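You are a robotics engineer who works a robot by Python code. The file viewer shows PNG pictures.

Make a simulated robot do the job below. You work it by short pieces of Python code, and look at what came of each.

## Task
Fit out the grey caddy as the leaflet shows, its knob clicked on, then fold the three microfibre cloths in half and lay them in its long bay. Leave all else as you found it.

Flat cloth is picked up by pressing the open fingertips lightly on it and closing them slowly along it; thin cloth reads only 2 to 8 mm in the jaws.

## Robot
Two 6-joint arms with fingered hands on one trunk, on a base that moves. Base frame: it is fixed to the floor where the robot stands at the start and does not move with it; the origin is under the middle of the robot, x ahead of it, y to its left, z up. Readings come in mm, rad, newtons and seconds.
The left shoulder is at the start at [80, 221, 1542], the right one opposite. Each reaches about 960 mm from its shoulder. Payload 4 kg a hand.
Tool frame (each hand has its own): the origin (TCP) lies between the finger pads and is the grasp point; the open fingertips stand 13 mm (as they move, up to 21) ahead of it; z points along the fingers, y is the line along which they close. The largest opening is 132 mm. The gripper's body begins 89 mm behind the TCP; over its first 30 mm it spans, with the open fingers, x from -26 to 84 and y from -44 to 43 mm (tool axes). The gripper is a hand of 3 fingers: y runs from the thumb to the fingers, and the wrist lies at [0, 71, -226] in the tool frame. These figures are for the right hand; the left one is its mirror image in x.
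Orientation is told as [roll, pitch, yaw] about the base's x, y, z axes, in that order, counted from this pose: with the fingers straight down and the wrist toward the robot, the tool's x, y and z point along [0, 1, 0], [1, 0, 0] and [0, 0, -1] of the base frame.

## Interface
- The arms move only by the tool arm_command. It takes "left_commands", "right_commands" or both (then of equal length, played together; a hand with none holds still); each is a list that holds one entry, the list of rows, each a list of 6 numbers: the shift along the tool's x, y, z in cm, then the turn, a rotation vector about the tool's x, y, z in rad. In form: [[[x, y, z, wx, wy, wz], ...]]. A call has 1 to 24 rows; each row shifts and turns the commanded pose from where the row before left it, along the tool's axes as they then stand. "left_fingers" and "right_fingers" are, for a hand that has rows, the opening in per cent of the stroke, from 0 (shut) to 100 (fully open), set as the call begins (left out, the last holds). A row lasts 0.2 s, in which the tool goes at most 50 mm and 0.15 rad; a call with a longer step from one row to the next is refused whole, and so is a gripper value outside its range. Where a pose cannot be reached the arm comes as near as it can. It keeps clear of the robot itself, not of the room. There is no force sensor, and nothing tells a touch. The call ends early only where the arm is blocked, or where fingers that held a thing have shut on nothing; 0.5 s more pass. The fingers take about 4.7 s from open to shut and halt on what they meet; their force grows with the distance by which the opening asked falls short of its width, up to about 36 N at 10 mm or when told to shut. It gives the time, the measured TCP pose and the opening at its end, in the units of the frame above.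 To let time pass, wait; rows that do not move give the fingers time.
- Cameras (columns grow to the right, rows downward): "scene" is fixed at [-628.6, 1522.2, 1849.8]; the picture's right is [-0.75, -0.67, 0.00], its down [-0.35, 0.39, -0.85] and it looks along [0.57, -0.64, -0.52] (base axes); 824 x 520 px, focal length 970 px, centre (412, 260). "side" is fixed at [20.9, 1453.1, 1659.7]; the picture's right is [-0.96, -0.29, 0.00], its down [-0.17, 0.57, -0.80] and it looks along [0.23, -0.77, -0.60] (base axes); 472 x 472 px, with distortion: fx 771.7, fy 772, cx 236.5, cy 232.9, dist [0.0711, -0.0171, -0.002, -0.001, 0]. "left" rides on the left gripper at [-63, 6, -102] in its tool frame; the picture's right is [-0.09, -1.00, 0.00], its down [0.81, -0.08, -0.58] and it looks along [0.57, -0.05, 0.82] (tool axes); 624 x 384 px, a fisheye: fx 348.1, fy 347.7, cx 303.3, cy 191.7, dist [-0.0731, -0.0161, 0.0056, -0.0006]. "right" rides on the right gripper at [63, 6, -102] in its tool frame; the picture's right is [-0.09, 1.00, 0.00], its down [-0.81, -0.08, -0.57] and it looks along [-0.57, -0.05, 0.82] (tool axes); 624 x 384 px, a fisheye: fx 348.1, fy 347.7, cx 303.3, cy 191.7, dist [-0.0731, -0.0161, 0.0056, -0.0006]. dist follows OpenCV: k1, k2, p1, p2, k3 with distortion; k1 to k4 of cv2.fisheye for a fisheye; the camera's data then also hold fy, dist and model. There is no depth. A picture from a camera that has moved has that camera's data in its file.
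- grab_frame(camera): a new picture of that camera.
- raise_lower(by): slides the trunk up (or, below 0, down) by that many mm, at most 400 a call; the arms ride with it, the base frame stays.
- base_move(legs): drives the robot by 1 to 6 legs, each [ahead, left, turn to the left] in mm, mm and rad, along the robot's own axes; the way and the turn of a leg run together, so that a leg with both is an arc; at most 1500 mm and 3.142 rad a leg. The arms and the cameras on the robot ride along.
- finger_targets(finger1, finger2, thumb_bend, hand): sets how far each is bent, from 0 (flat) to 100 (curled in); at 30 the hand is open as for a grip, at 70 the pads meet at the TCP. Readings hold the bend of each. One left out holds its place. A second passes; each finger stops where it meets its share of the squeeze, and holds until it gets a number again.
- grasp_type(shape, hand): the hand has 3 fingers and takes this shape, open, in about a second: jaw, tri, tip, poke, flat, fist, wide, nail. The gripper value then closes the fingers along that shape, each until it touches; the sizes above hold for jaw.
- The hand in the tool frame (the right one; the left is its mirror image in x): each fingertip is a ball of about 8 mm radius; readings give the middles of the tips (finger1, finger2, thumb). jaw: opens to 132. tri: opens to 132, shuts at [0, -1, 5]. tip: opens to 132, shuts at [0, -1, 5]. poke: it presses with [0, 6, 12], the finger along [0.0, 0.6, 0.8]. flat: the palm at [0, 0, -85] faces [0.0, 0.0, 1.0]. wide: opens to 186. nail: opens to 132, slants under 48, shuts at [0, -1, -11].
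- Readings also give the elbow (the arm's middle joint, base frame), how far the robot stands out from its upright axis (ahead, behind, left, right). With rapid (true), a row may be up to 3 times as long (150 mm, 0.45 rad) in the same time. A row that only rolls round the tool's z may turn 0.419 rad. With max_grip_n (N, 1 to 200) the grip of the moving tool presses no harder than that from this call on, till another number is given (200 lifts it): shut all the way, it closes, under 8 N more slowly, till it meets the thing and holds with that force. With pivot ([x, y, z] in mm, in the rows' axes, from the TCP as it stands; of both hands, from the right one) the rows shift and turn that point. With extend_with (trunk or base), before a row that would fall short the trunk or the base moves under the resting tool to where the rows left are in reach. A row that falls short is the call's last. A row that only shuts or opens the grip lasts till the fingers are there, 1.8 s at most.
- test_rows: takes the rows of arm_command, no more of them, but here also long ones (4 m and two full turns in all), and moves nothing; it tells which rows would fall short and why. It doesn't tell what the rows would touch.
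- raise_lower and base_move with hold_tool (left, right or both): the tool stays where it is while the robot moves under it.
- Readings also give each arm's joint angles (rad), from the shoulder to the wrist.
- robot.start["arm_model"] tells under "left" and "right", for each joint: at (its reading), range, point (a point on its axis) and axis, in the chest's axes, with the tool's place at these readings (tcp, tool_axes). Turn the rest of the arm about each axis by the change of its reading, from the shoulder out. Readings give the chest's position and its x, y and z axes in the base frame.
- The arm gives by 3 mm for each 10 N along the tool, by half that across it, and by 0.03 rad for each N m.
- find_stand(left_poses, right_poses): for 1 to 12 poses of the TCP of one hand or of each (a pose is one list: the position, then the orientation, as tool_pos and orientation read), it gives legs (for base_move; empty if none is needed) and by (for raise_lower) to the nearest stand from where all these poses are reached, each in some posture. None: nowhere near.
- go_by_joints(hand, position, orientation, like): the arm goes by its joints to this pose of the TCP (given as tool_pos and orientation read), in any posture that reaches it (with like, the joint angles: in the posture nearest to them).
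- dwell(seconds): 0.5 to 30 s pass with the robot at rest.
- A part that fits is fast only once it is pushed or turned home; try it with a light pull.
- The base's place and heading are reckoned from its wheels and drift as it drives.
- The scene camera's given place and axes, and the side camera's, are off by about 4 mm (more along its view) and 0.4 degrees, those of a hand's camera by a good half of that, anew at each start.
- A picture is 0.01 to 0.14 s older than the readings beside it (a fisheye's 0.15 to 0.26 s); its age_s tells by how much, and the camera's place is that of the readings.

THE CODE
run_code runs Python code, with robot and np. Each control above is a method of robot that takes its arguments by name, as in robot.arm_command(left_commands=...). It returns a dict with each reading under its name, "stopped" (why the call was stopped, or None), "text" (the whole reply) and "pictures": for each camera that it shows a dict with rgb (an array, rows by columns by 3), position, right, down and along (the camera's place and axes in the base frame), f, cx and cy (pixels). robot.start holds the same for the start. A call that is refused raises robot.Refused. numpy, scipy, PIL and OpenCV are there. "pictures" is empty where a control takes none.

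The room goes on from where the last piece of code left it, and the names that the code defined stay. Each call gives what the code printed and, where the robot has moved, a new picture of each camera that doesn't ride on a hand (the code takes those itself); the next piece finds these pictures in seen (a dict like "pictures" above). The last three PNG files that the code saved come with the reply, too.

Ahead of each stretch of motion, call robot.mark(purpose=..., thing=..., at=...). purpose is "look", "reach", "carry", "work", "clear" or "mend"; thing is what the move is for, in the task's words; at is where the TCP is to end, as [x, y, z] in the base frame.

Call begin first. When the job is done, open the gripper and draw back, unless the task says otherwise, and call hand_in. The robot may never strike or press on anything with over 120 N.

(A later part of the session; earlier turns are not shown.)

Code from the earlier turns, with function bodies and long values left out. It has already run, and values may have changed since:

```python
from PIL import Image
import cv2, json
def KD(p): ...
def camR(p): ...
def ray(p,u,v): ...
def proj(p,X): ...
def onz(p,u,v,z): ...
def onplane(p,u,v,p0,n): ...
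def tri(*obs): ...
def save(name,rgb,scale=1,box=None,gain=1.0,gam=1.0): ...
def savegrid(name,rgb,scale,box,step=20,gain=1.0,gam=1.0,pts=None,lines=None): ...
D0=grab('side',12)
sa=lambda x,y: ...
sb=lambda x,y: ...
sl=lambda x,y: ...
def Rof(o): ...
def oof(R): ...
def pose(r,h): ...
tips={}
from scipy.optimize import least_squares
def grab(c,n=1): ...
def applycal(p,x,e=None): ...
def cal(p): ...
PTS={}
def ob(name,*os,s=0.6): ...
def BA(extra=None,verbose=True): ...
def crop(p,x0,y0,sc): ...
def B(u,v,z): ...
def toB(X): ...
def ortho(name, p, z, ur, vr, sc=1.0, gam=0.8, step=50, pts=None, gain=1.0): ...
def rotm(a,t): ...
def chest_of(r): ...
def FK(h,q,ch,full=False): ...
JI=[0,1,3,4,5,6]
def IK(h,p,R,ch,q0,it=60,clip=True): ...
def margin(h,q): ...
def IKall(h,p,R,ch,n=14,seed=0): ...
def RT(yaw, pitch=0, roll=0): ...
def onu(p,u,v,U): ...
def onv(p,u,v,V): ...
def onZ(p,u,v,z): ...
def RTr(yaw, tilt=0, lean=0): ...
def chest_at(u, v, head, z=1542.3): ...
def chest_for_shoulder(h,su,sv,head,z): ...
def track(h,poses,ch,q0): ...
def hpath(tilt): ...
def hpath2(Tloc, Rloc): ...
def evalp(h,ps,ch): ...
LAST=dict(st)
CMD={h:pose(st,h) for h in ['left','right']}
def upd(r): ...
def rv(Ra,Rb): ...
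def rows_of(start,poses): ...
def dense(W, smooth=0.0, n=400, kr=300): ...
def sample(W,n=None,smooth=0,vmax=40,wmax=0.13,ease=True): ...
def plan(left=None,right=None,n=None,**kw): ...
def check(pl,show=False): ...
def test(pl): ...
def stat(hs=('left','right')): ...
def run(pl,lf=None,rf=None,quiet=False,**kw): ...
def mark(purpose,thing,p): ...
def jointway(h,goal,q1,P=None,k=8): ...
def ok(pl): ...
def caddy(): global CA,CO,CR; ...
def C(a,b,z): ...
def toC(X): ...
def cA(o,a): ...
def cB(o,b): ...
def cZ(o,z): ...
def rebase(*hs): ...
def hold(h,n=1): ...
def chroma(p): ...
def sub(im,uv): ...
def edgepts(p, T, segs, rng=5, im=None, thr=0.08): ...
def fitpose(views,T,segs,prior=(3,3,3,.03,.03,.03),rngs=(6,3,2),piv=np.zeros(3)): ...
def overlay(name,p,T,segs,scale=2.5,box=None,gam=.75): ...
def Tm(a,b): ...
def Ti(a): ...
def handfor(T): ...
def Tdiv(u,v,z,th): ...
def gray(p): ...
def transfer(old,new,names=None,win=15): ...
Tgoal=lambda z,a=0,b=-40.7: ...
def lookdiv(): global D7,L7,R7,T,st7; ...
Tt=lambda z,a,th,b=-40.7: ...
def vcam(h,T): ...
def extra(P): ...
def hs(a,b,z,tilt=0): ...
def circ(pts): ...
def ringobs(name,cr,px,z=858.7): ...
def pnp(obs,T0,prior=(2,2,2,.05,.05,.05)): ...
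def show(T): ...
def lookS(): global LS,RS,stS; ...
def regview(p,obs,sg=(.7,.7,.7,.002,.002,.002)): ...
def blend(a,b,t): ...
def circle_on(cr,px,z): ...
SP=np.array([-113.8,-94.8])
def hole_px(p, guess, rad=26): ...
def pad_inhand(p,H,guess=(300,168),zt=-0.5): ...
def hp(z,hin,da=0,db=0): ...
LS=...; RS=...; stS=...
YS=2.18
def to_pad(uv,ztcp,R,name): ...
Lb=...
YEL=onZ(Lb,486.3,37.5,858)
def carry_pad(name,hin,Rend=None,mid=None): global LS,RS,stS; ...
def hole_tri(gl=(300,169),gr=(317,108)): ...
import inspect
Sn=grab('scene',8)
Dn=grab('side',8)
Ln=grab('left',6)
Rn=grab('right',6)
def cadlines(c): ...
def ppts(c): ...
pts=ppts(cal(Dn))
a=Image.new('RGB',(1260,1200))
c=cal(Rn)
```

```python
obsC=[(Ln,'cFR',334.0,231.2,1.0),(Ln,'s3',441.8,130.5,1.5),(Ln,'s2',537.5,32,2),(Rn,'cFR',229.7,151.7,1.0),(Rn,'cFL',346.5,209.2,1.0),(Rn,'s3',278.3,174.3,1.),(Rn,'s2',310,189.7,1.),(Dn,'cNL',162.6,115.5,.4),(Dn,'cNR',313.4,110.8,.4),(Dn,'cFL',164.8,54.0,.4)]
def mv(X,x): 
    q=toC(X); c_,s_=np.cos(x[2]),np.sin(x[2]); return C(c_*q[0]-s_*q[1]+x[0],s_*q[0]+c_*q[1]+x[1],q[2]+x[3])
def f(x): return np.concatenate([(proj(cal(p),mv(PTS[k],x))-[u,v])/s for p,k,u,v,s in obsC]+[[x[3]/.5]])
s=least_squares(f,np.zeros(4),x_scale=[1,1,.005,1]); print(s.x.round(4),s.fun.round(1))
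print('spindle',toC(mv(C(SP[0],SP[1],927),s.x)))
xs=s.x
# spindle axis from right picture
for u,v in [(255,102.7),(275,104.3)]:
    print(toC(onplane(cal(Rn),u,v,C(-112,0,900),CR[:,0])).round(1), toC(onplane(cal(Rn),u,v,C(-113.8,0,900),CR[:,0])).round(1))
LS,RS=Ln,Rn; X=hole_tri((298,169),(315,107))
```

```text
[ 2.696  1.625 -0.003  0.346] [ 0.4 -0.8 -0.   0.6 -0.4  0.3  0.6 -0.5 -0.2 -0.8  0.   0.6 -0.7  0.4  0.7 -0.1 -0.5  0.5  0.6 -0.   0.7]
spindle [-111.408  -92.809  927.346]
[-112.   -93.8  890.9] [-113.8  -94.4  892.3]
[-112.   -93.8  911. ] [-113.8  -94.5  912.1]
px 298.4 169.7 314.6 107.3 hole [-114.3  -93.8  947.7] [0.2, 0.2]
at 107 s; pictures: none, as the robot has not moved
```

```python
xs=np.array([2.5,1.2,-.003,0])
keys=['cFR','cFL','cNL','cNR','s1','s2','s3','gring','pring','rring','sptip','sptop','spb','floorFL']
new={k:mv(PTS[k],xs) for k in keys}; PTS.update(new); caddy(); print(toB(CO),CA,toC(X).round(1))
tgt=C(SP[0],SP[1]-.1,0); dl=tgt-X; dl[2]=0; print(dl)
H=CMD['left']
pl={'left':[(H[0]+dl+[0,0,-2],H[1]),(H[0]+dl+[0,0,-9],H[1]),(H[0]+dl+[0,0,-15],H[1]),(H[0]+dl+[0,0,-17],H[1])]}
mark('carry','blue pad',pl['left'][-1][0]); run(pl)
La=grab('left',4); Ra=grab('right',4)
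savegrid('a.png',La['rgb'],4,(170,40,450,280),gam=.75,step=10); savegrid('b.png',Ra['rgb'],6,(200,40,370,200),gam=.75,step=10)
```

```text
[ 440.483 -174.153    0.   ] 0.030666581814320193 [-116.5  -95.3  947.7]
[2.431 1.331 0.   ]
left at [ 330.9 -273.9  929.4] err [-0.7  0.3 -0.4] rot err [0.003 0.002 0.005] open 43.2 q [-0.9   0.12  1.51 -0.21 -0.96 -2.81]
t 107.9 chest [1.7, -1.3, 1542.3] stopped None
at 108 s; pictures: scene, side, a.png, b.png
```

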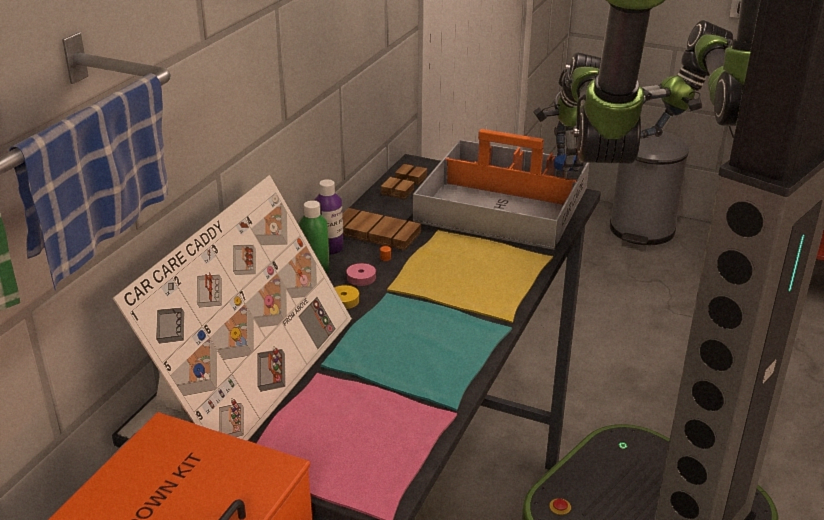

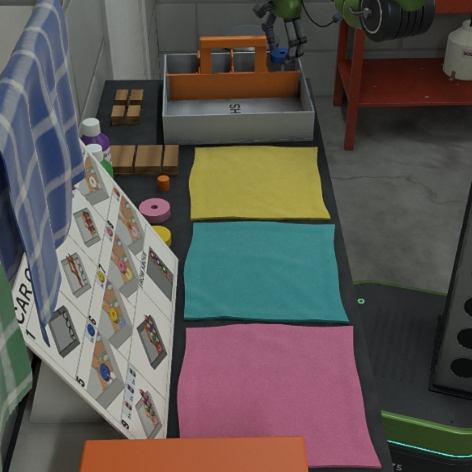

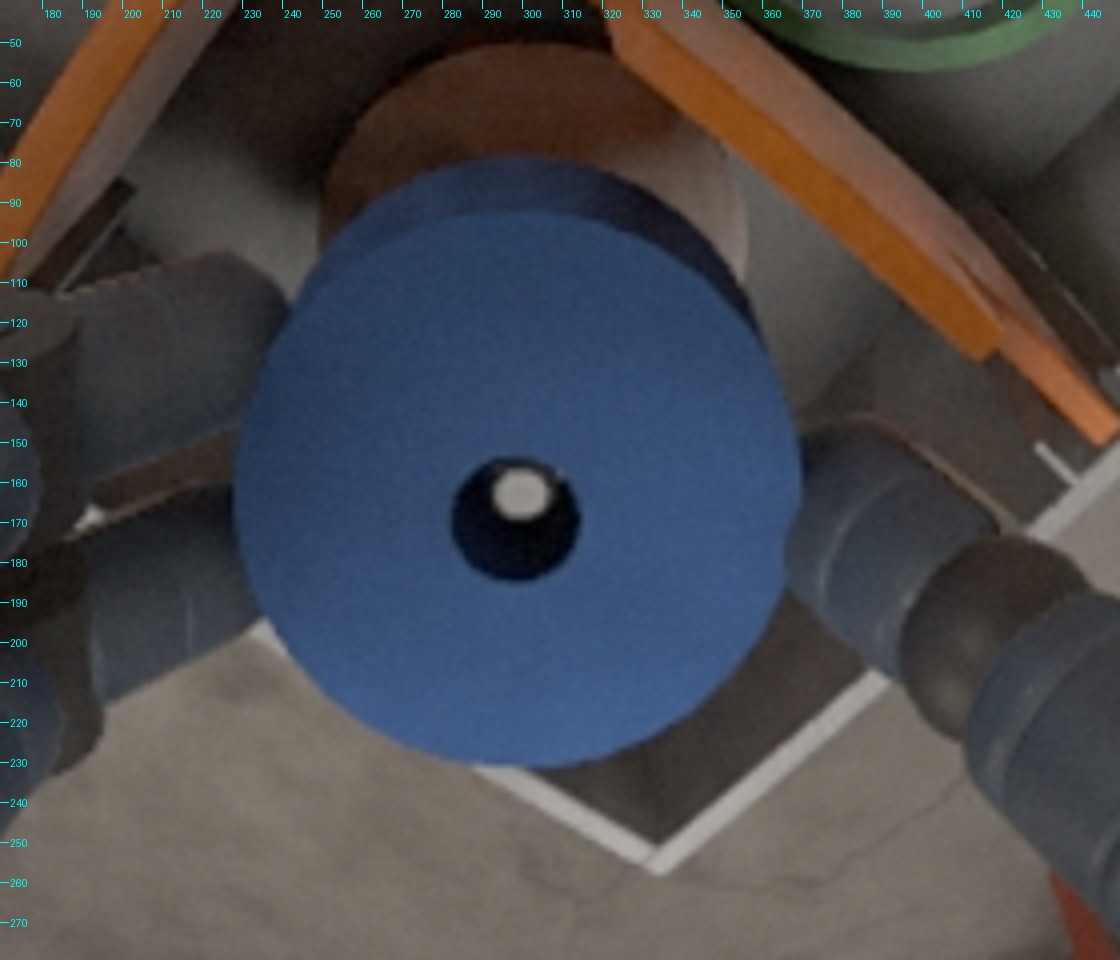

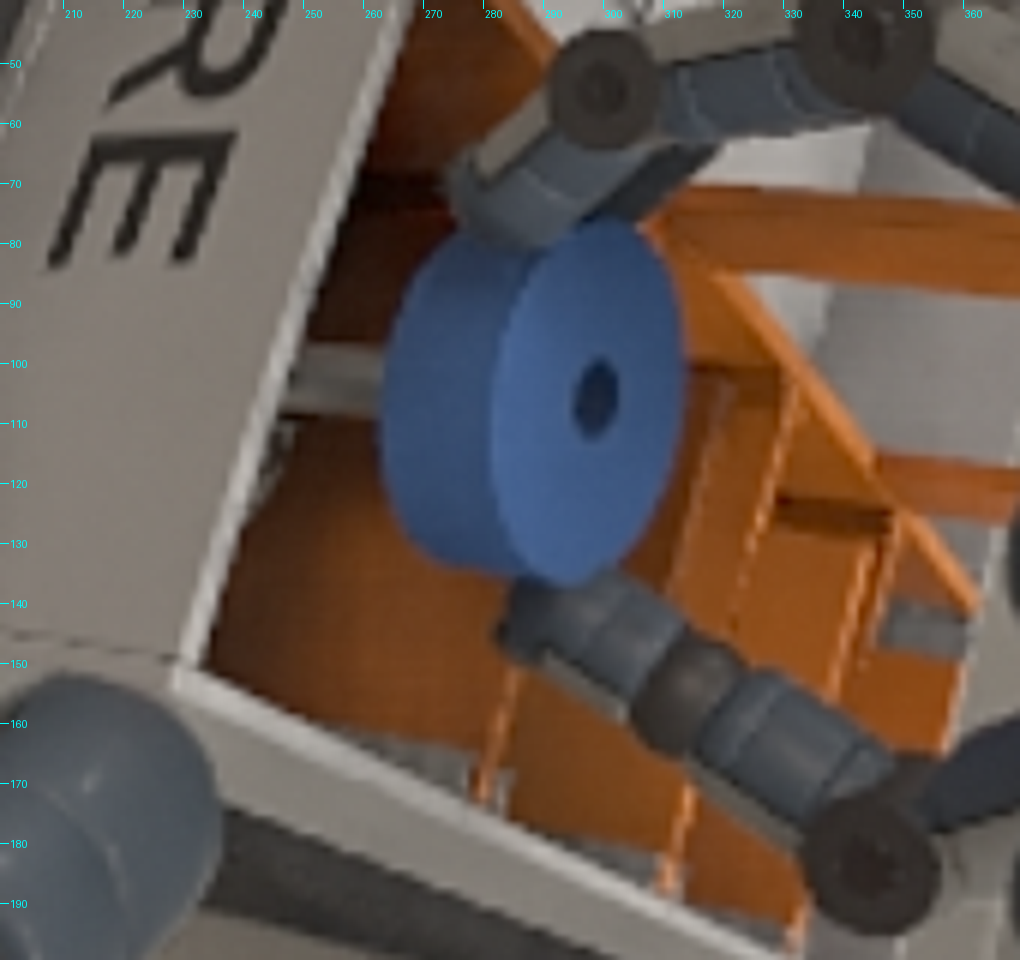

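```python
mark('clear','blue pad',CMD['left'][0]); run(hold('left',1),lf=44)
La=grab('left',4); 
savegrid('a.png',La['rgb'],3,(150,20,480,300),gam=.75,step=10,pts=[proj(cal(La),C(SP[0],SP[1],927))])
print(YEL)
Ry=RTr(np.pi+.42,-.1); print(toB(Ry[:,0]),toB(Ry[:,1]),toB(Ry[:,2]))
pl=to_pad(YEL[:2],858,Ry,'yellow pad'); check(pl)
```

```text
left at [ 330.8 -273.9  929.2] err [-0.8  0.3 -0.6] rot err [0.003 0.002 0.005] open 57.0 q [-0.9   0.12  1.51 -0.21 -0.96 -2.81]
t 109.0 chest [1.7, -1.3, 1542.3] stopped None
[591.  305.9 858. ]
[ 0.406 -0.909 -0.1  ] [-0.913 -0.408  0.   ] [-0.041  0.091 -0.995]
left rows 20 margin 0.06 max dq 0.18 end q [ 0.5   0.08  1.34 -0.33 -0.77 -2.78] wrist max u 535
at 109 s; pictures: scene, side, a.png
```

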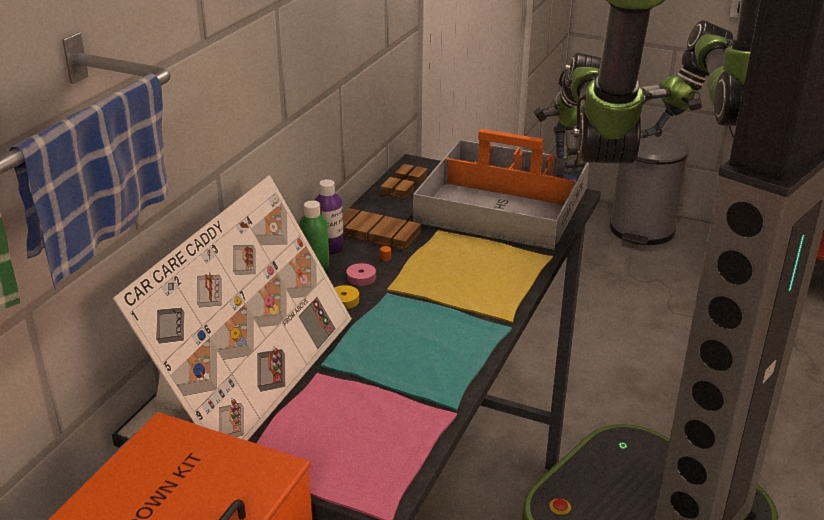

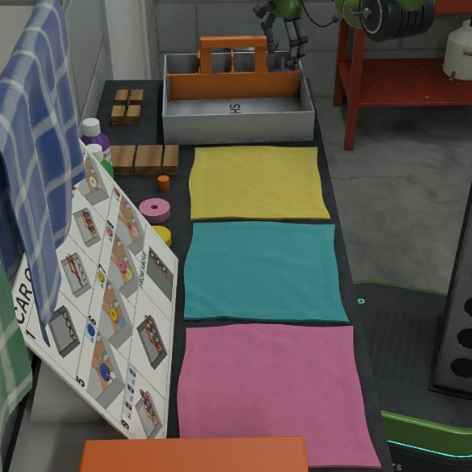

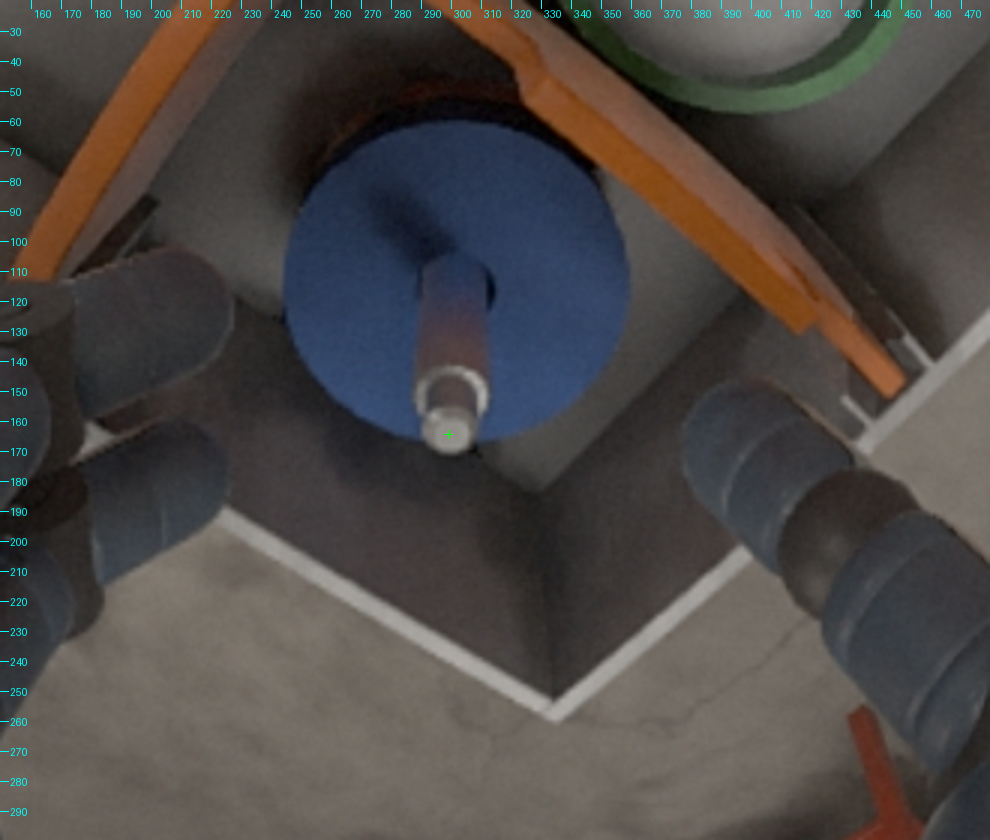

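```python
gy=(B(YEL[0],YEL[1],858),Ry)
H=CMD['left']; uv=YEL
W=[(H[0]+CR@np.array([-6,8,48.]),H[1]),(C(-128,-40,990),RT(2.36)),(B(400,20,985),RT(2.95)),(B(uv[0]-30,uv[1]-28,955),blend((0,RT(3.2)),(0,Ry),.8)[1]),(B(uv[0],uv[1]-2,858+40),Ry)]
pl=plan(left=W,smooth=30,vmax=46); check(pl)
if ok(pl):
    mark('reach','yellow pad',gy[0]); run(pl,lf=50)
    La=grab('left',6); c=cal(La)
    ring=[proj(c,B(YEL[0]+28.2*np.cos(t),YEL[1]+28.2*np.sin(t),858)) for t in np.arange(0,6.3,.4)]
    savegrid('a.png',La['rgb'],2,(0,0,624,384),gam=.75,step=20,pts=ring+[proj(c,B(*YEL))])
```

```text
left rows 18 margin 0.07 max dq 0.15 end q [ 0.5   0.05  1.49 -0.3  -0.89 -2.82] wrist max u 535
left at [590.5 304.9 897.3] err [-0.5  1.  -0.7] rot err [-0.003  0.002 -0.   ] open 65.5 q [ 0.5   0.04  1.5  -0.29 -0.9  -2.83]
t 113.9 chest [1.8, 0.5, 1542.3] stopped None
at 114 s; pictures: scene, side, a.png
```

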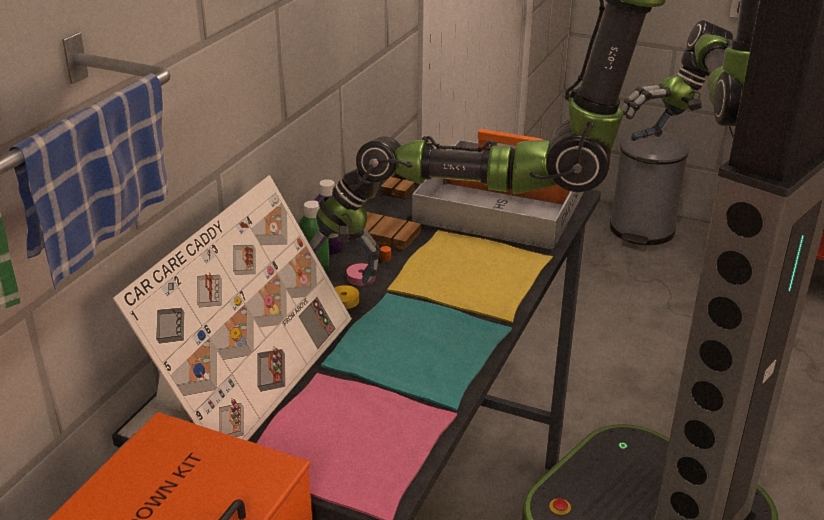

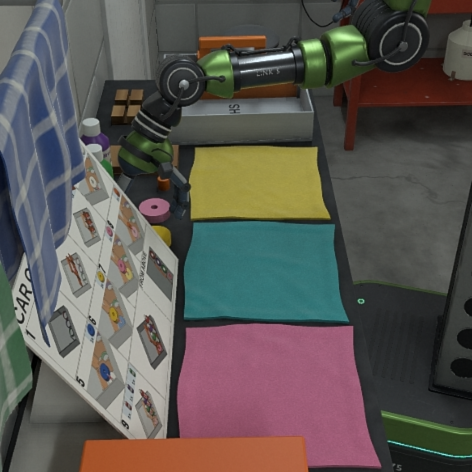

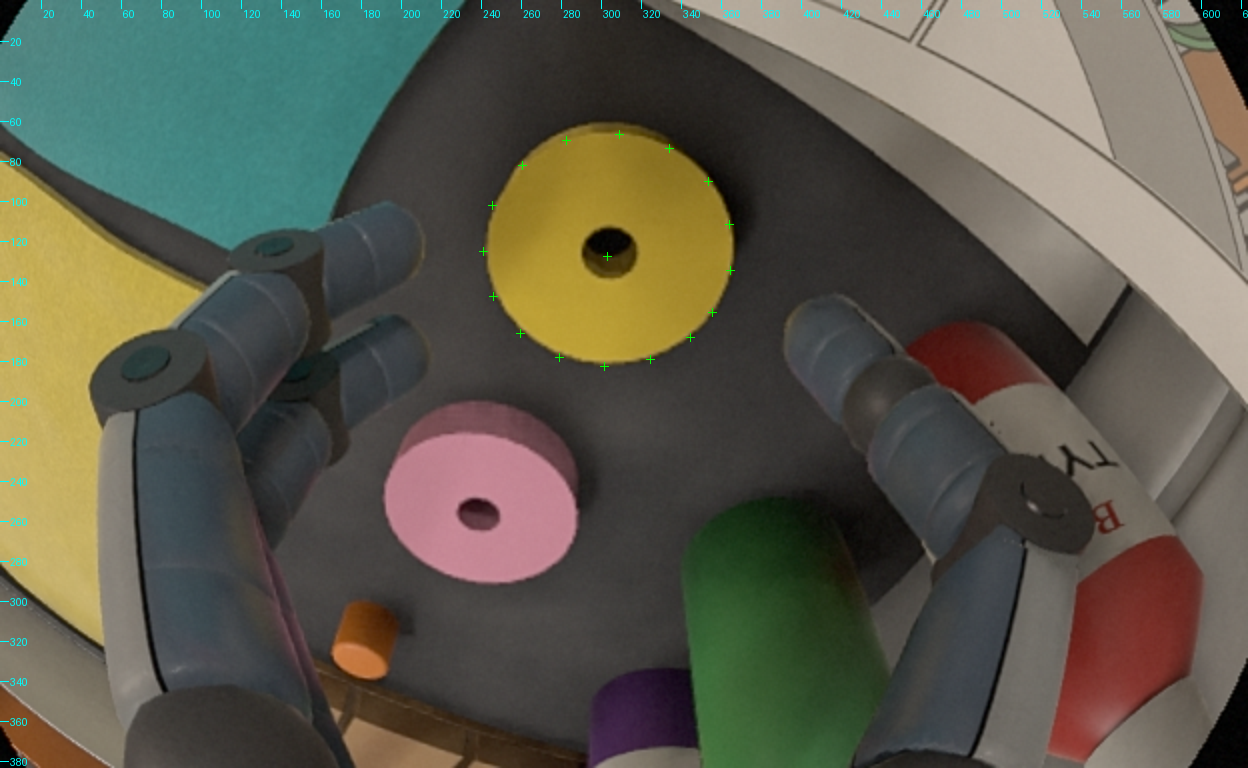

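```python
LY=La; c=cal(LY)
print([k for k in LAST if 'left' in k]); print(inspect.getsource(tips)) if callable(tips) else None
for k in LAST:
    if 'left' in k and 'tip' in k: print(k,LAST[k])
print('yellow',toB(onz(c,304.2,126.3,858)).round(1),'pink',toB(onz(c,239,256.5,858)).round(1),'knob',toB(onz(c,180,329.5,862)).round(1))
print(LAST['text'])
```

```text
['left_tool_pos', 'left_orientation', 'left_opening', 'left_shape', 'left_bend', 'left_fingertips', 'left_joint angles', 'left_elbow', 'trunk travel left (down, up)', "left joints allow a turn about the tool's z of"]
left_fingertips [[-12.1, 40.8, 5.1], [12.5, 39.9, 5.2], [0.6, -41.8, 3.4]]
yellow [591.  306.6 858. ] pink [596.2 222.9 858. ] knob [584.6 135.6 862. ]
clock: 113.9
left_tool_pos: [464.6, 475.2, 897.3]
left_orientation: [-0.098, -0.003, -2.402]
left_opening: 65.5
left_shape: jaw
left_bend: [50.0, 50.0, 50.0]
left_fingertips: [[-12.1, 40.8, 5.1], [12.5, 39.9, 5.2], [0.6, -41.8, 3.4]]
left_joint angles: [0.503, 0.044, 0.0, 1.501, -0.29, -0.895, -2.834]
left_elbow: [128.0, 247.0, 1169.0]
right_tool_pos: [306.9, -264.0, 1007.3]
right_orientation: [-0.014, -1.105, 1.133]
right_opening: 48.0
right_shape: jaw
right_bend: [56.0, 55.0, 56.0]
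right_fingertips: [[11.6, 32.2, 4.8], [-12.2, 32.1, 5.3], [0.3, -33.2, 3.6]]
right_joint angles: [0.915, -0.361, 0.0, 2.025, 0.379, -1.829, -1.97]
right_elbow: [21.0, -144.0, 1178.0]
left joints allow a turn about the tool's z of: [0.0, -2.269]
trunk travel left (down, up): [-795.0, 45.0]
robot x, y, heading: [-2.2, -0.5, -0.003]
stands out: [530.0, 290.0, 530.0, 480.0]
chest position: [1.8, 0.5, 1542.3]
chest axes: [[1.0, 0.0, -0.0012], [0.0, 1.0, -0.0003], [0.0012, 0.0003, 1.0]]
at 114 s; pictures: none, as the robot has not moved
```

```python
PINK=np.array([596.2,222.9,858]); KNOB=np.array([584.5,135.2,862])
g=(B(591.4,306.0,859.3),Ry)
pl=plan(left=[g],vmax=22); check(pl); mark('reach','yellow pad',g[0]); run(pl,quiet=True)
run(hold('left',1),lf=0,max_grip_n=7)
La=grab('left',6); H=pose(LAST,'left')
savegrid('a.png',La['rgb'],3,(150,20,480,300),gam=.75,step=10)
```

```text
left rows 2 margin 0.20 max dq 0.08 end q [ 0.5   0.07  1.35 -0.33 -0.78 -2.78] wrist max u 536
left at [590.5 306.3 858.3] err [-0.9  0.3 -1. ] rot err [-0.003  0.002 -0.   ] open 47.0 q [ 0.51  0.07  1.36 -0.32 -0.78 -2.79]
t 116.5 chest [1.9, 0.5, 1542.3] stopped None
at 117 s; pictures: scene, side, a.png
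```

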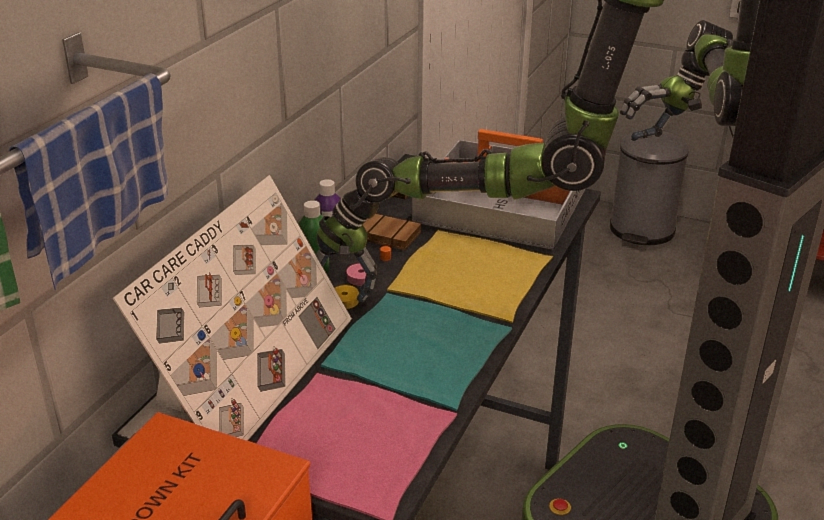

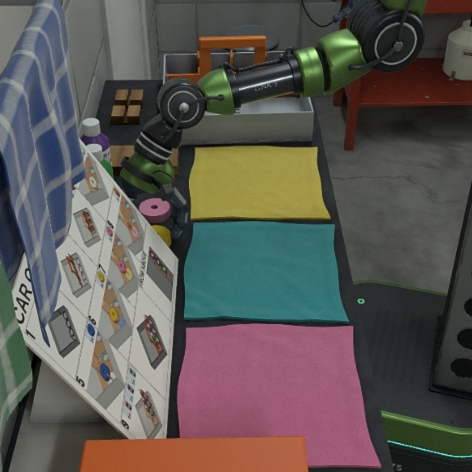

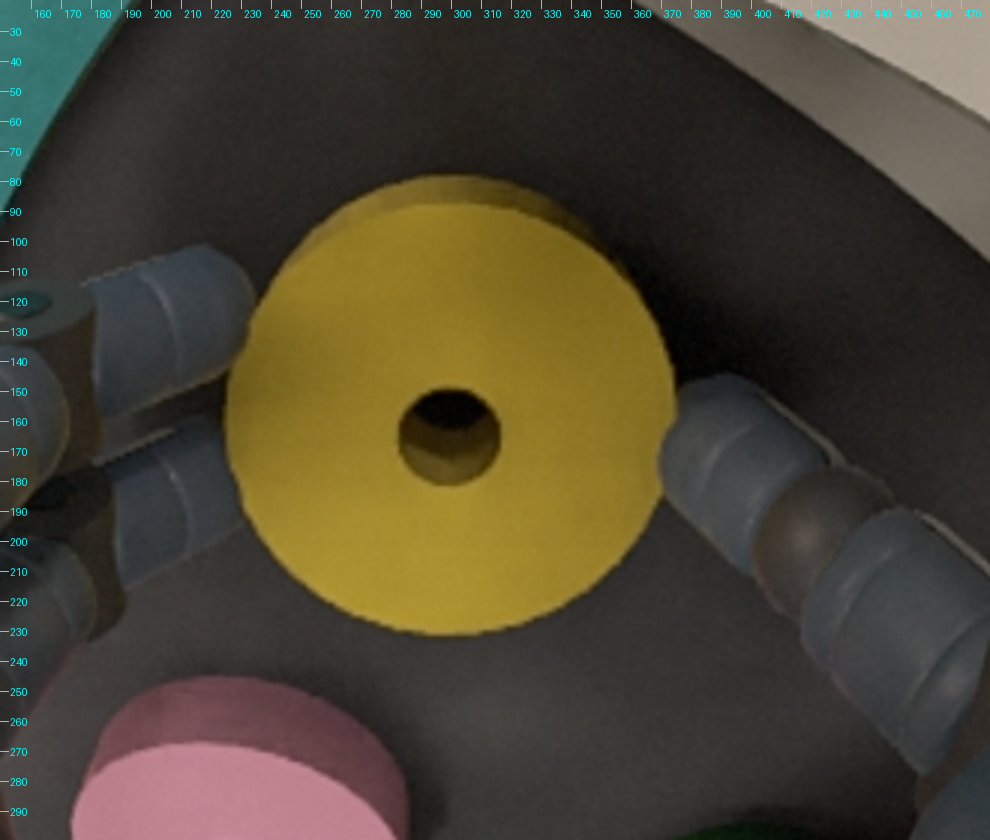

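```python
H=pose(LAST,'left'); hp=onz(cal(La),299.3,165.0,858); hin=(hp-H[0])@H[1]; print(hin)
hin=hin+[0,0,-.8]
for y in (2.18,2.25,2.3):
    Re=RTr(y,-.1); q=track('left',[(C(SP[0],SP[1],930),Re)],chest_of(LAST),stS['left_joint angles']); print(y,None if q is None else q[-1][JI].round(2))
```

```text
[-0.262  0.585  0.329]
2.18 [-0.95  0.14  1.48 -0.33 -0.99 -2.77]
2.25 [-0.96  0.14  1.47 -0.38 -1.01 -2.68]
2.3 [-0.97  0.15  1.46 -0.42 -1.03 -2.62]
at 117 s; pictures: none, as the robot has not moved
```

```python
carry_pad('yellow pad',hin,Rend=RTr(2.18,-.1))
X=hole_tri((299,165),(315,106))
```

```text
left rows 19 margin 0.04 max dq 0.18 end q [-0.95  0.14  1.54 -0.32 -1.04 -2.79] wrist max u 534
left at [ 329.2 -272.7  948.5] err [-1. -0. -0.] rot err [-0.002  0.006 -0.001] open 44.0 q [-0.96  0.13  1.55 -0.31 -1.04 -2.79]
t 121.4 chest [1.7, -1.3, 1542.3] stopped None
px 300.8 166.3 315.3 107.0 hole [-114.8  -94.4  947.4] [0.2, 0.2]
at 121 s; pictures: scene, side, a.png, b.png
```

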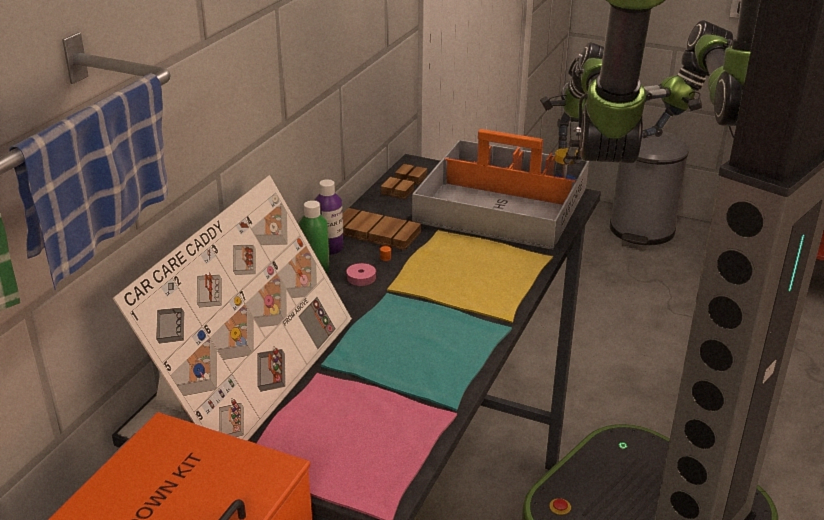

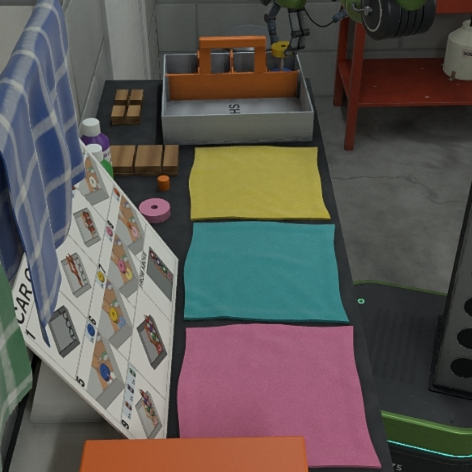

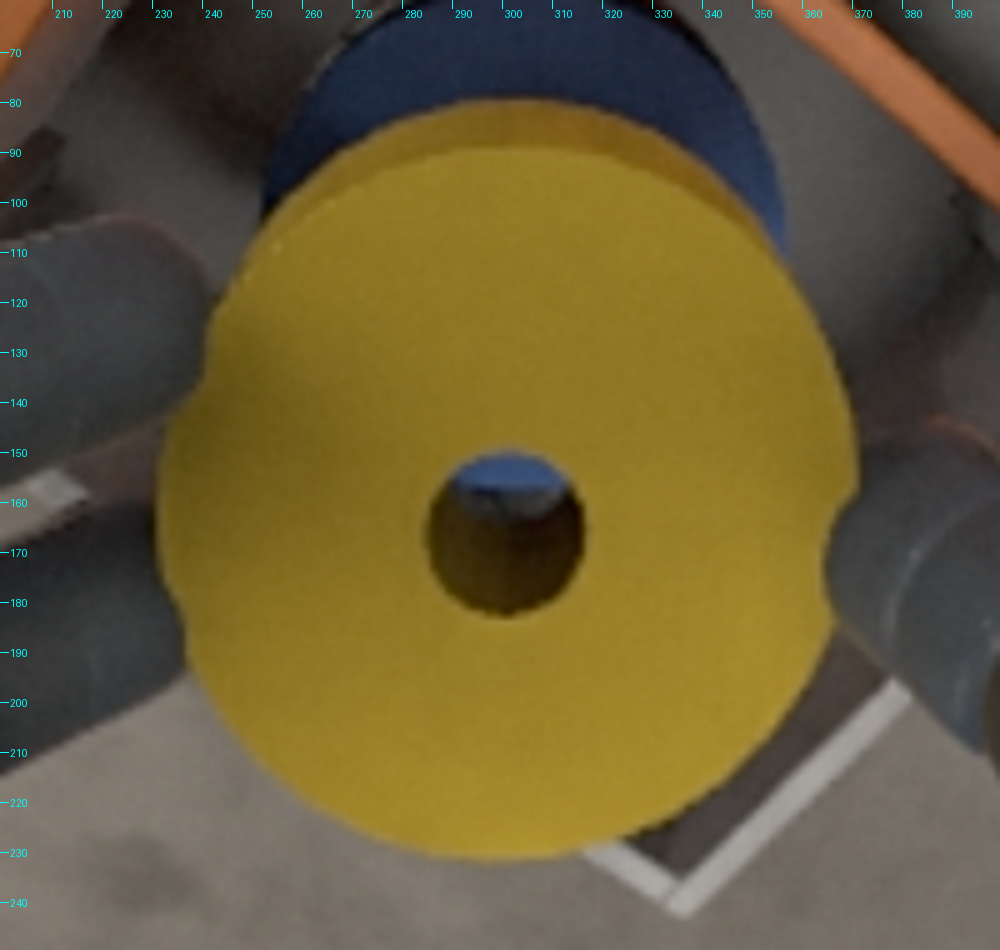

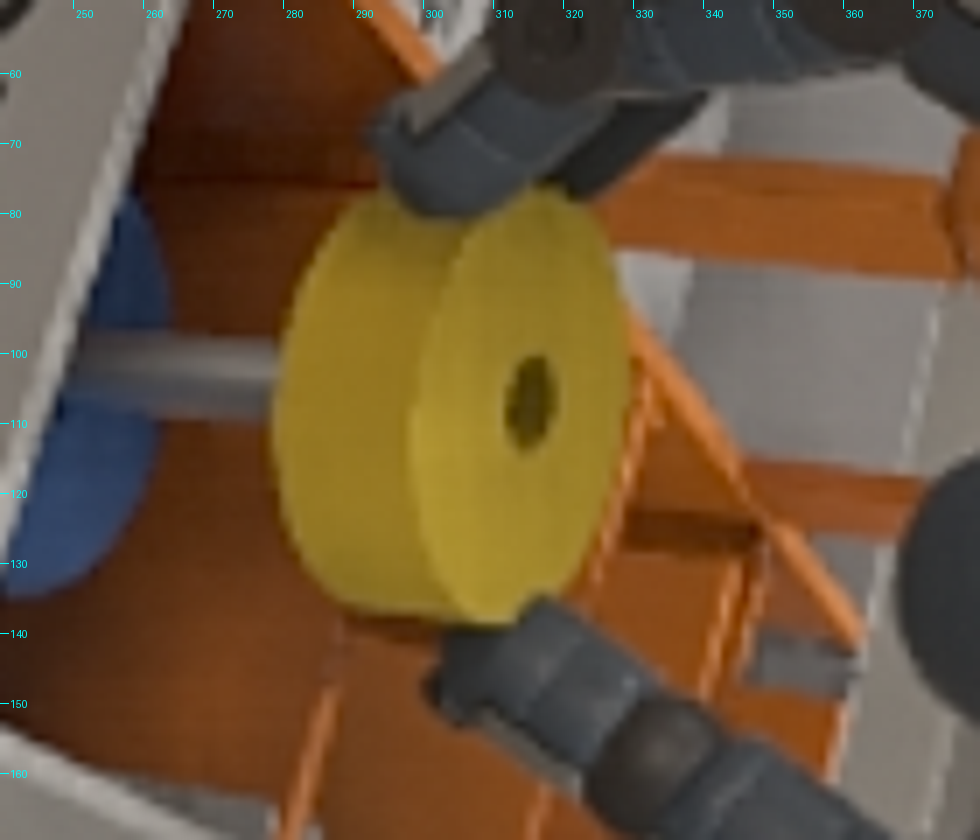

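```python
def thread(name,X,ztop=930.5):
    dl=C(SP[0],SP[1],0)-X; dl[2]=0; H=CMD['left']; dz=X[2]-ztop
    pl={'left':[(H[0]+dl+[0,0,-k*dz],H[1]) for k in (.35,.8,1)]}
    mark('carry',name,pl['left'][-1][0]); run(pl)
    La=grab('left',4); savegrid('a.png',La['rgb'],3,(170,40,450,280),gam=.75,step=10,pts=[proj(cal(La),C(SP[0],SP[1],927))])
    return La
La=thread('yellow pad',X)
```

```text
left at [ 330.8 -273.   931.3] err [-0.4 -0.  -0.3] rot err [-0.003  0.005 -0.001] open 43.8 q [-0.95  0.13  1.5  -0.32 -0.99 -2.78]
t 122.5 chest [1.8, -1.3, 1542.3] stopped None
at 122 s; pictures: scene, side, a.png
```

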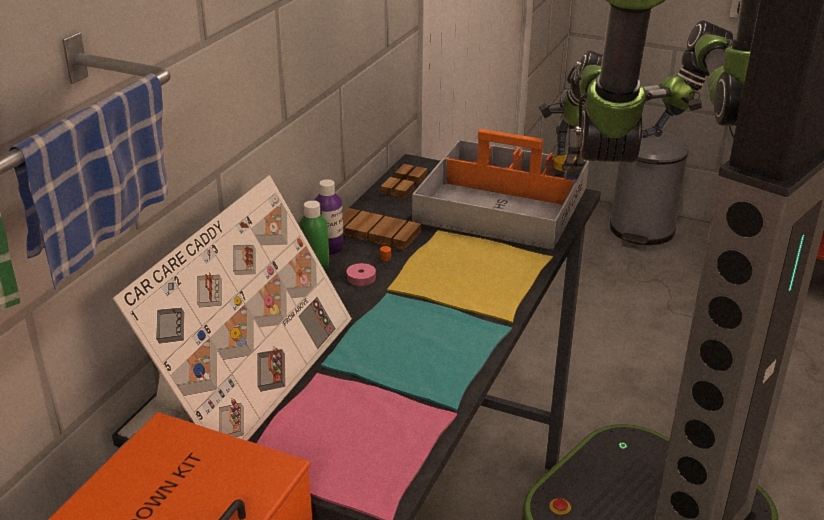

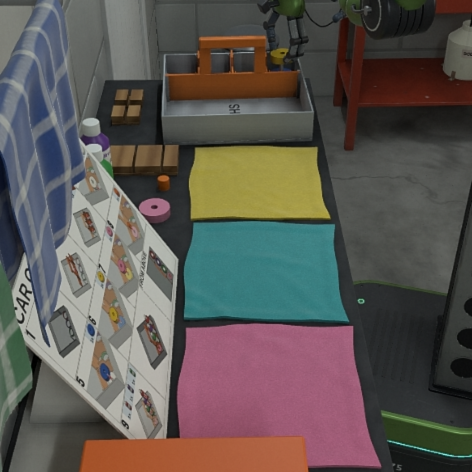

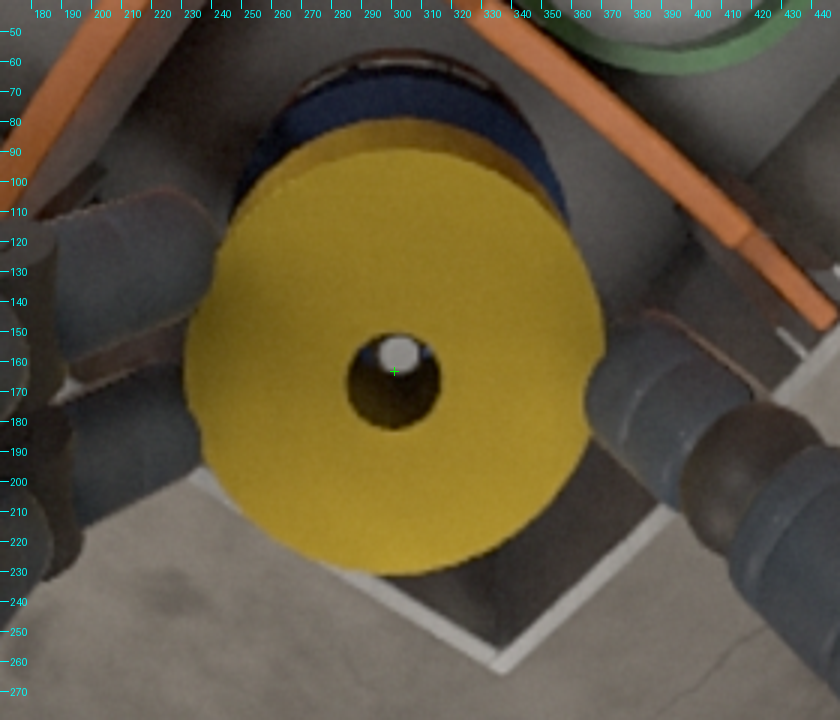

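```python
mark('clear','yellow pad',CMD['left'][0]); run(hold('left',1),lf=44)
La=grab('left',6); Ra=grab('right',6); Ra['e']=RS['e']; c=cal(La)
savegrid('a.png',La['rgb'],4,(200,20,480,290),gam=.75,step=10,pts=[proj(c,C(SP[0],SP[1],z)) for z in (894,917,927)]+ppts(c)+[proj(c,PTS['s3'])])
c=cal(Ra)
savegrid('b.png',Ra['rgb'],6,(200,40,370,220),gam=.75,step=10,pts=[proj(c,C(SP[0],SP[1],z)) for z in (894,917,927)]+ppts(c)+[proj(c,PTS['s3'])])
```

```text
left at [ 330.6 -272.6  931.1] err [-0.6  0.4 -0.5] rot err [-0.002  0.006 -0.001] open 57.2 q [-0.95  0.13  1.5  -0.32 -0.99 -2.78]
t 123.6 chest [1.7, -1.3, 1542.3] stopped None
at 124 s; pictures: scene, side, a.png, b.png
```

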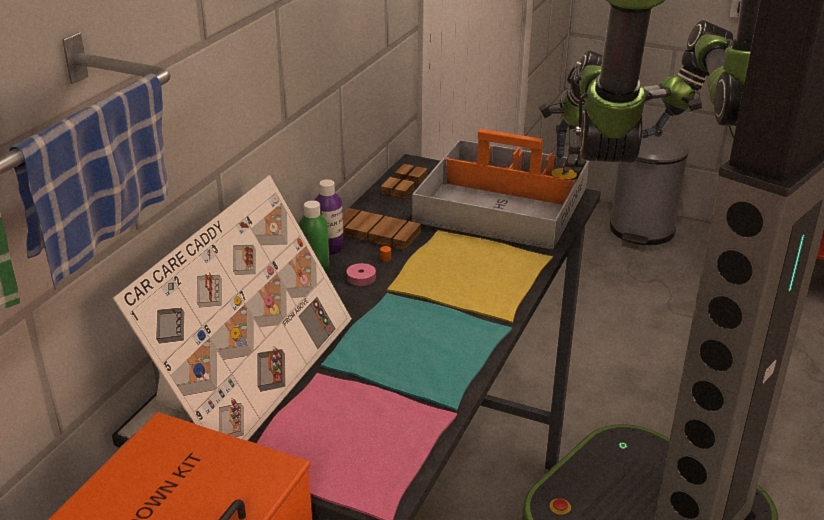

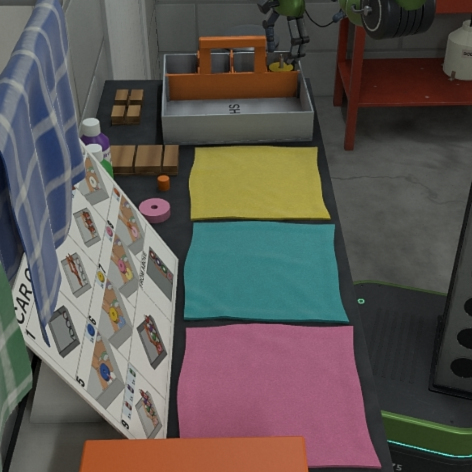

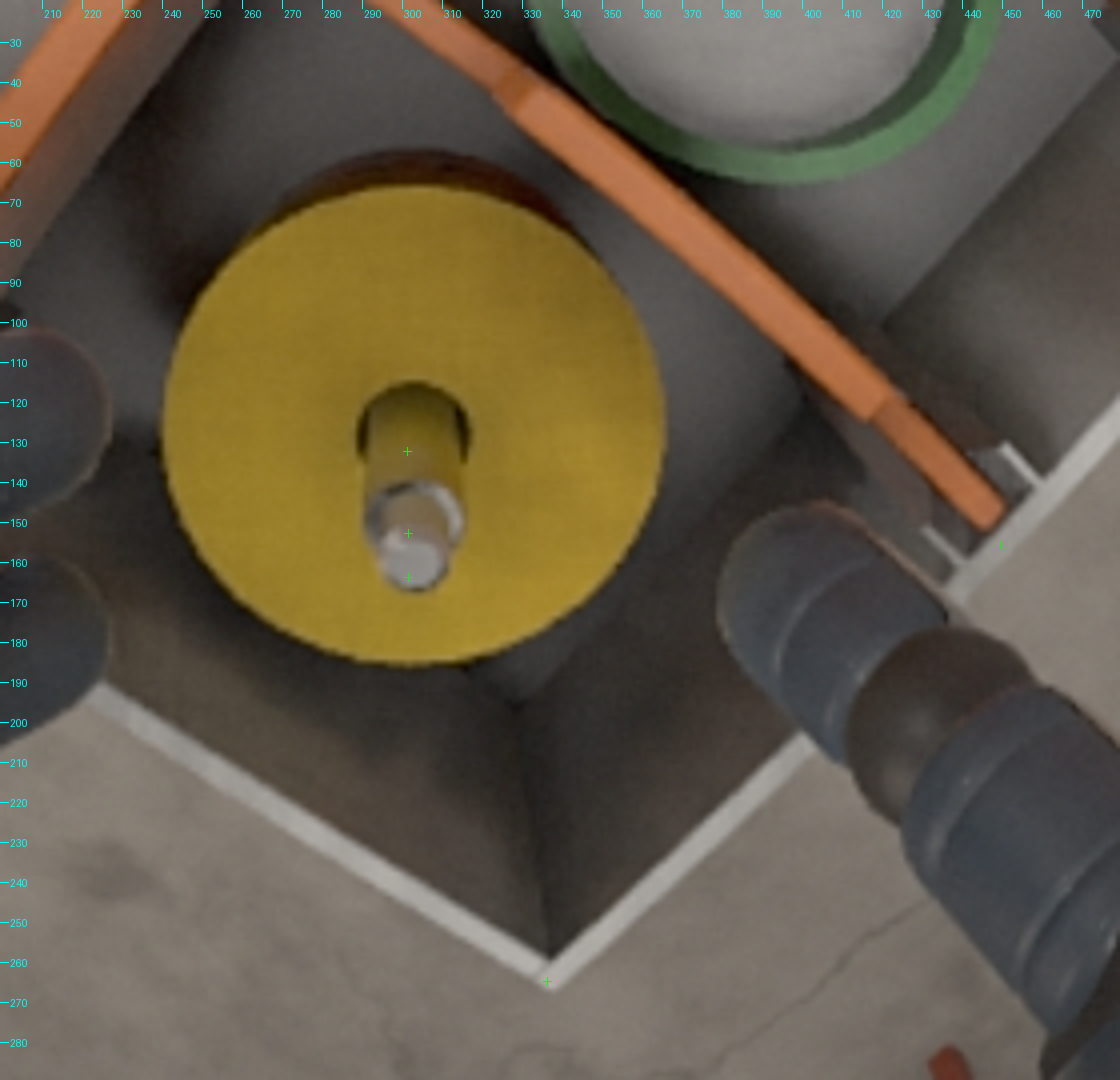

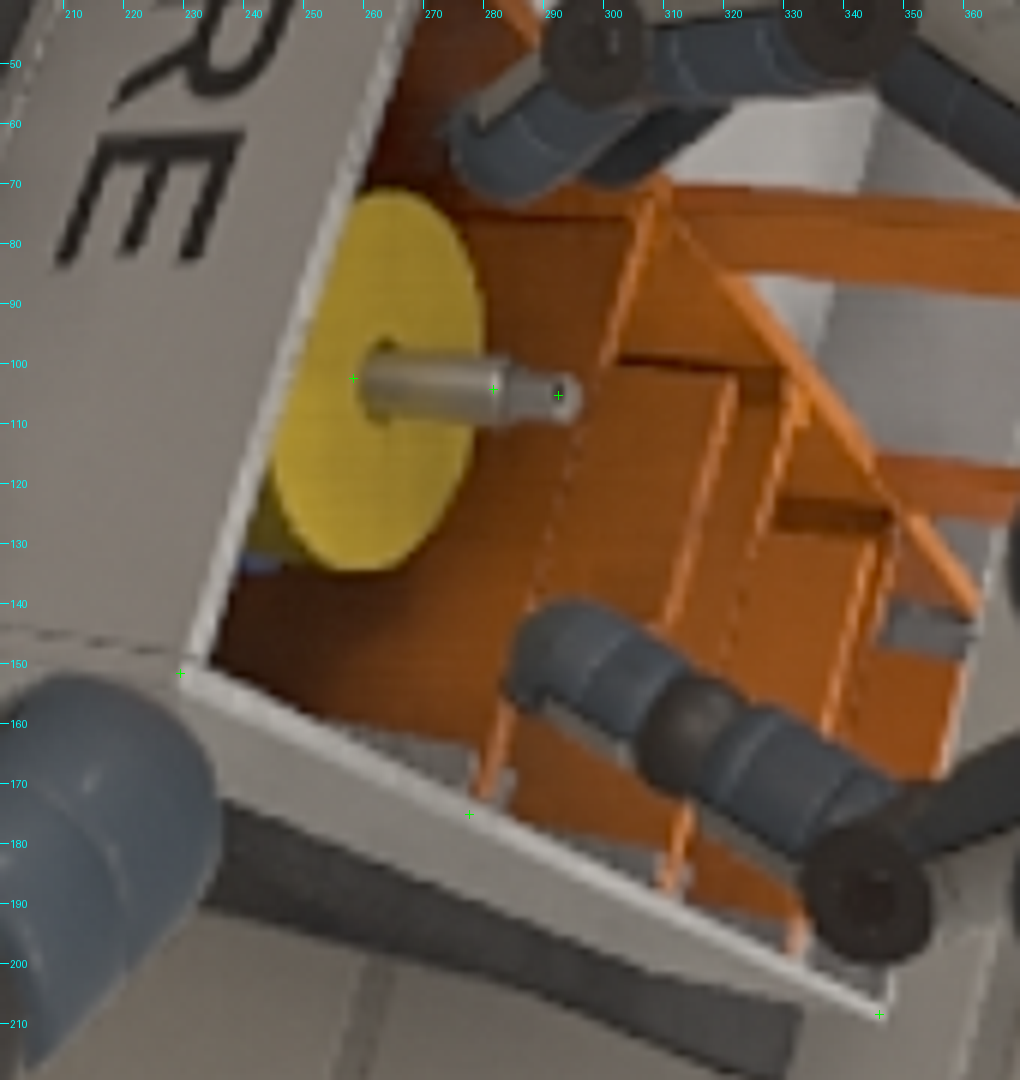

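```python
Xs,e=tri((cal(La),302.6,160.5),(cal(Ra),293.3,105.7)); print('tip',toC(Xs).round(1),e)
Dm=grab('side',10); Sm=grab('scene',10)
def shift(p,q,box):
    a=np.asarray(p['rgb'],np.float32).mean(2)[box[1]:box[3],box[0]:box[2]]; b=np.asarray(q['rgb'],np.float32).mean(2)[box[1]:box[3],box[0]:box[2]]
    M=np.eye(2,3,dtype=np.float32); cc,M=cv2.findTransformECC(a,b,M,cv2.MOTION_TRANSLATION,(3,100,1e-6),None,1); return M[:,2].round(2),round(cc,3)
for nm,bx in [('NL',(155,100,185,130)),('NR',(298,98,325,125)),('FL',(157,45,190,80)),('bench',(105,85,150,130))]: print(nm,shift(Dn,Dm,bx))
for nm,bx in [('NL',(405,180,440,215)),('NR',(535,205,575,235)),('blocks',(345,205,400,245))]: print(nm,shift(Sn,Sm,bx))
print(LAST['robot x, y, heading'],stS['robot x, y, heading'],LAST['right_tool_pos'],LAST['right_orientation'])
```

```text
tip [-112.5  -94.4  927. ] [0.2, 0.2]
NL (array([-0.79,  0.12], dtype=float32), 0.994)
NR (array([-0.65,  0.06], dtype=float32), 0.966)
FL (array([-0.63,  0.08], dtype=float32), 0.977)
bench (array([-0., -0.], dtype=float32), 1.0)
NL (array([-0.67, -0.02], dtype=float32), 0.983)
NR (array([-0.61, -0.55], dtype=float32), 0.946)
blocks (array([0.01, 0.01], dtype=float32), 0.999)
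[-2.2, -0.5, -0.003] [-2.2, -0.5, -0.003] [307.0, -265.3, 1006.9] [-0.012, -1.105, 1.131]
at 124 s; pictures: none, as the robot has not moved
```

```python
def shift_caddy(xs):
    new={k:mv(PTS[k],np.array(xs,float)) for k in keys}; PTS.update(new); caddy(); print(toB(CO).round(1),round(CA,4))
shift_caddy([1.35,.3,0,0]); Dref,Sref=Dm,Sm
Rp=RT(np.pi+.75); H=CMD['left']; uv=PINK
W=[(H[0]+CR@np.array([-6,4,50.]),blend(H,(0,RT(2.2)),.3)[1]),(C(-132,-50,1012),RT(2.36)),(C(-100,80,1012),RT(2.75)),(B(470,110,985),RT(3.25)),(B(uv[0]-22,uv[1]-15,940),blend((0,RT(3.4)),(0,Rp),.85)[1]),(B(uv[0],uv[1],895),Rp),(B(uv[0]+.5,uv[1]-.3,859),Rp)]
pl=plan(left=W,smooth=28,vmax=46); check(pl,True)
print(toB(Rp[:,1]))
```

```text
[ 441.8 -173.8    0. ] 0.0307
left rows 19 margin 0.20 max dq 0.17 end q [ 0.29  0.08  1.34 -0.58 -0.97 -2.14] wrist max u 545
    [ 328. -271.  955.] [-0.95  0.12  1.57 -0.3  -1.05 -2.8 ]
    [ 320. -255.  992.] [-0.94  0.08  1.73 -0.29 -1.17 -2.77]
    [ 313. -226. 1010.] [-0.93  0.01  1.86 -0.32 -1.25 -2.67]
    [ 320. -186. 1012.] [-0.9  -0.07  1.96 -0.36 -1.29 -2.59]
    [ 329. -144. 1012.] [-0.85 -0.15  2.04 -0.4  -1.32 -2.52]
    [ 339. -102. 1012.] [-0.78 -0.23  2.11 -0.44 -1.33 -2.46]
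    [ 360.  -64. 1008.] [-0.67 -0.28  2.14 -0.43 -1.31 -2.47]
    [ 383.  -27. 1003.] [-0.53 -0.31  2.15 -0.41 -1.27 -2.5 ]
    [407.   9. 998.] [-0.39 -0.33  2.15 -0.38 -1.23 -2.55]
    [430.  46. 993.] [-0.24 -0.33  2.14 -0.35 -1.2  -2.6 ]
    [453.  83. 989.] [-0.09 -0.32  2.11 -0.31 -1.17 -2.66]
    [477. 117. 982.] [ 0.03 -0.28  2.06 -0.3  -1.15 -2.67]
    [500. 138. 972.] [ 0.1  -0.23  1.99 -0.34 -1.15 -2.61]
    [523. 160. 962.] [ 0.16 -0.17  1.91 -0.38 -1.15 -2.53]
    [546. 181. 952.] [ 0.21 -0.1   1.82 -0.43 -1.16 -2.45]
    [569. 203. 941.] [ 0.25 -0.03  1.71 -0.47 -1.16 -2.36]
    [590. 218. 908.] [ 0.29  0.04  1.54 -0.52 -1.09 -2.25]
    [596. 223. 877.] [ 0.3   0.07  1.41 -0.56 -1.01 -2.18]
    [597. 223. 859.] [ 0.29  0.08  1.34 -0.58 -0.97 -2.14]
[-0.732 -0.682  0.   ]
at 124 s; pictures: none, as the robot has not moved
```

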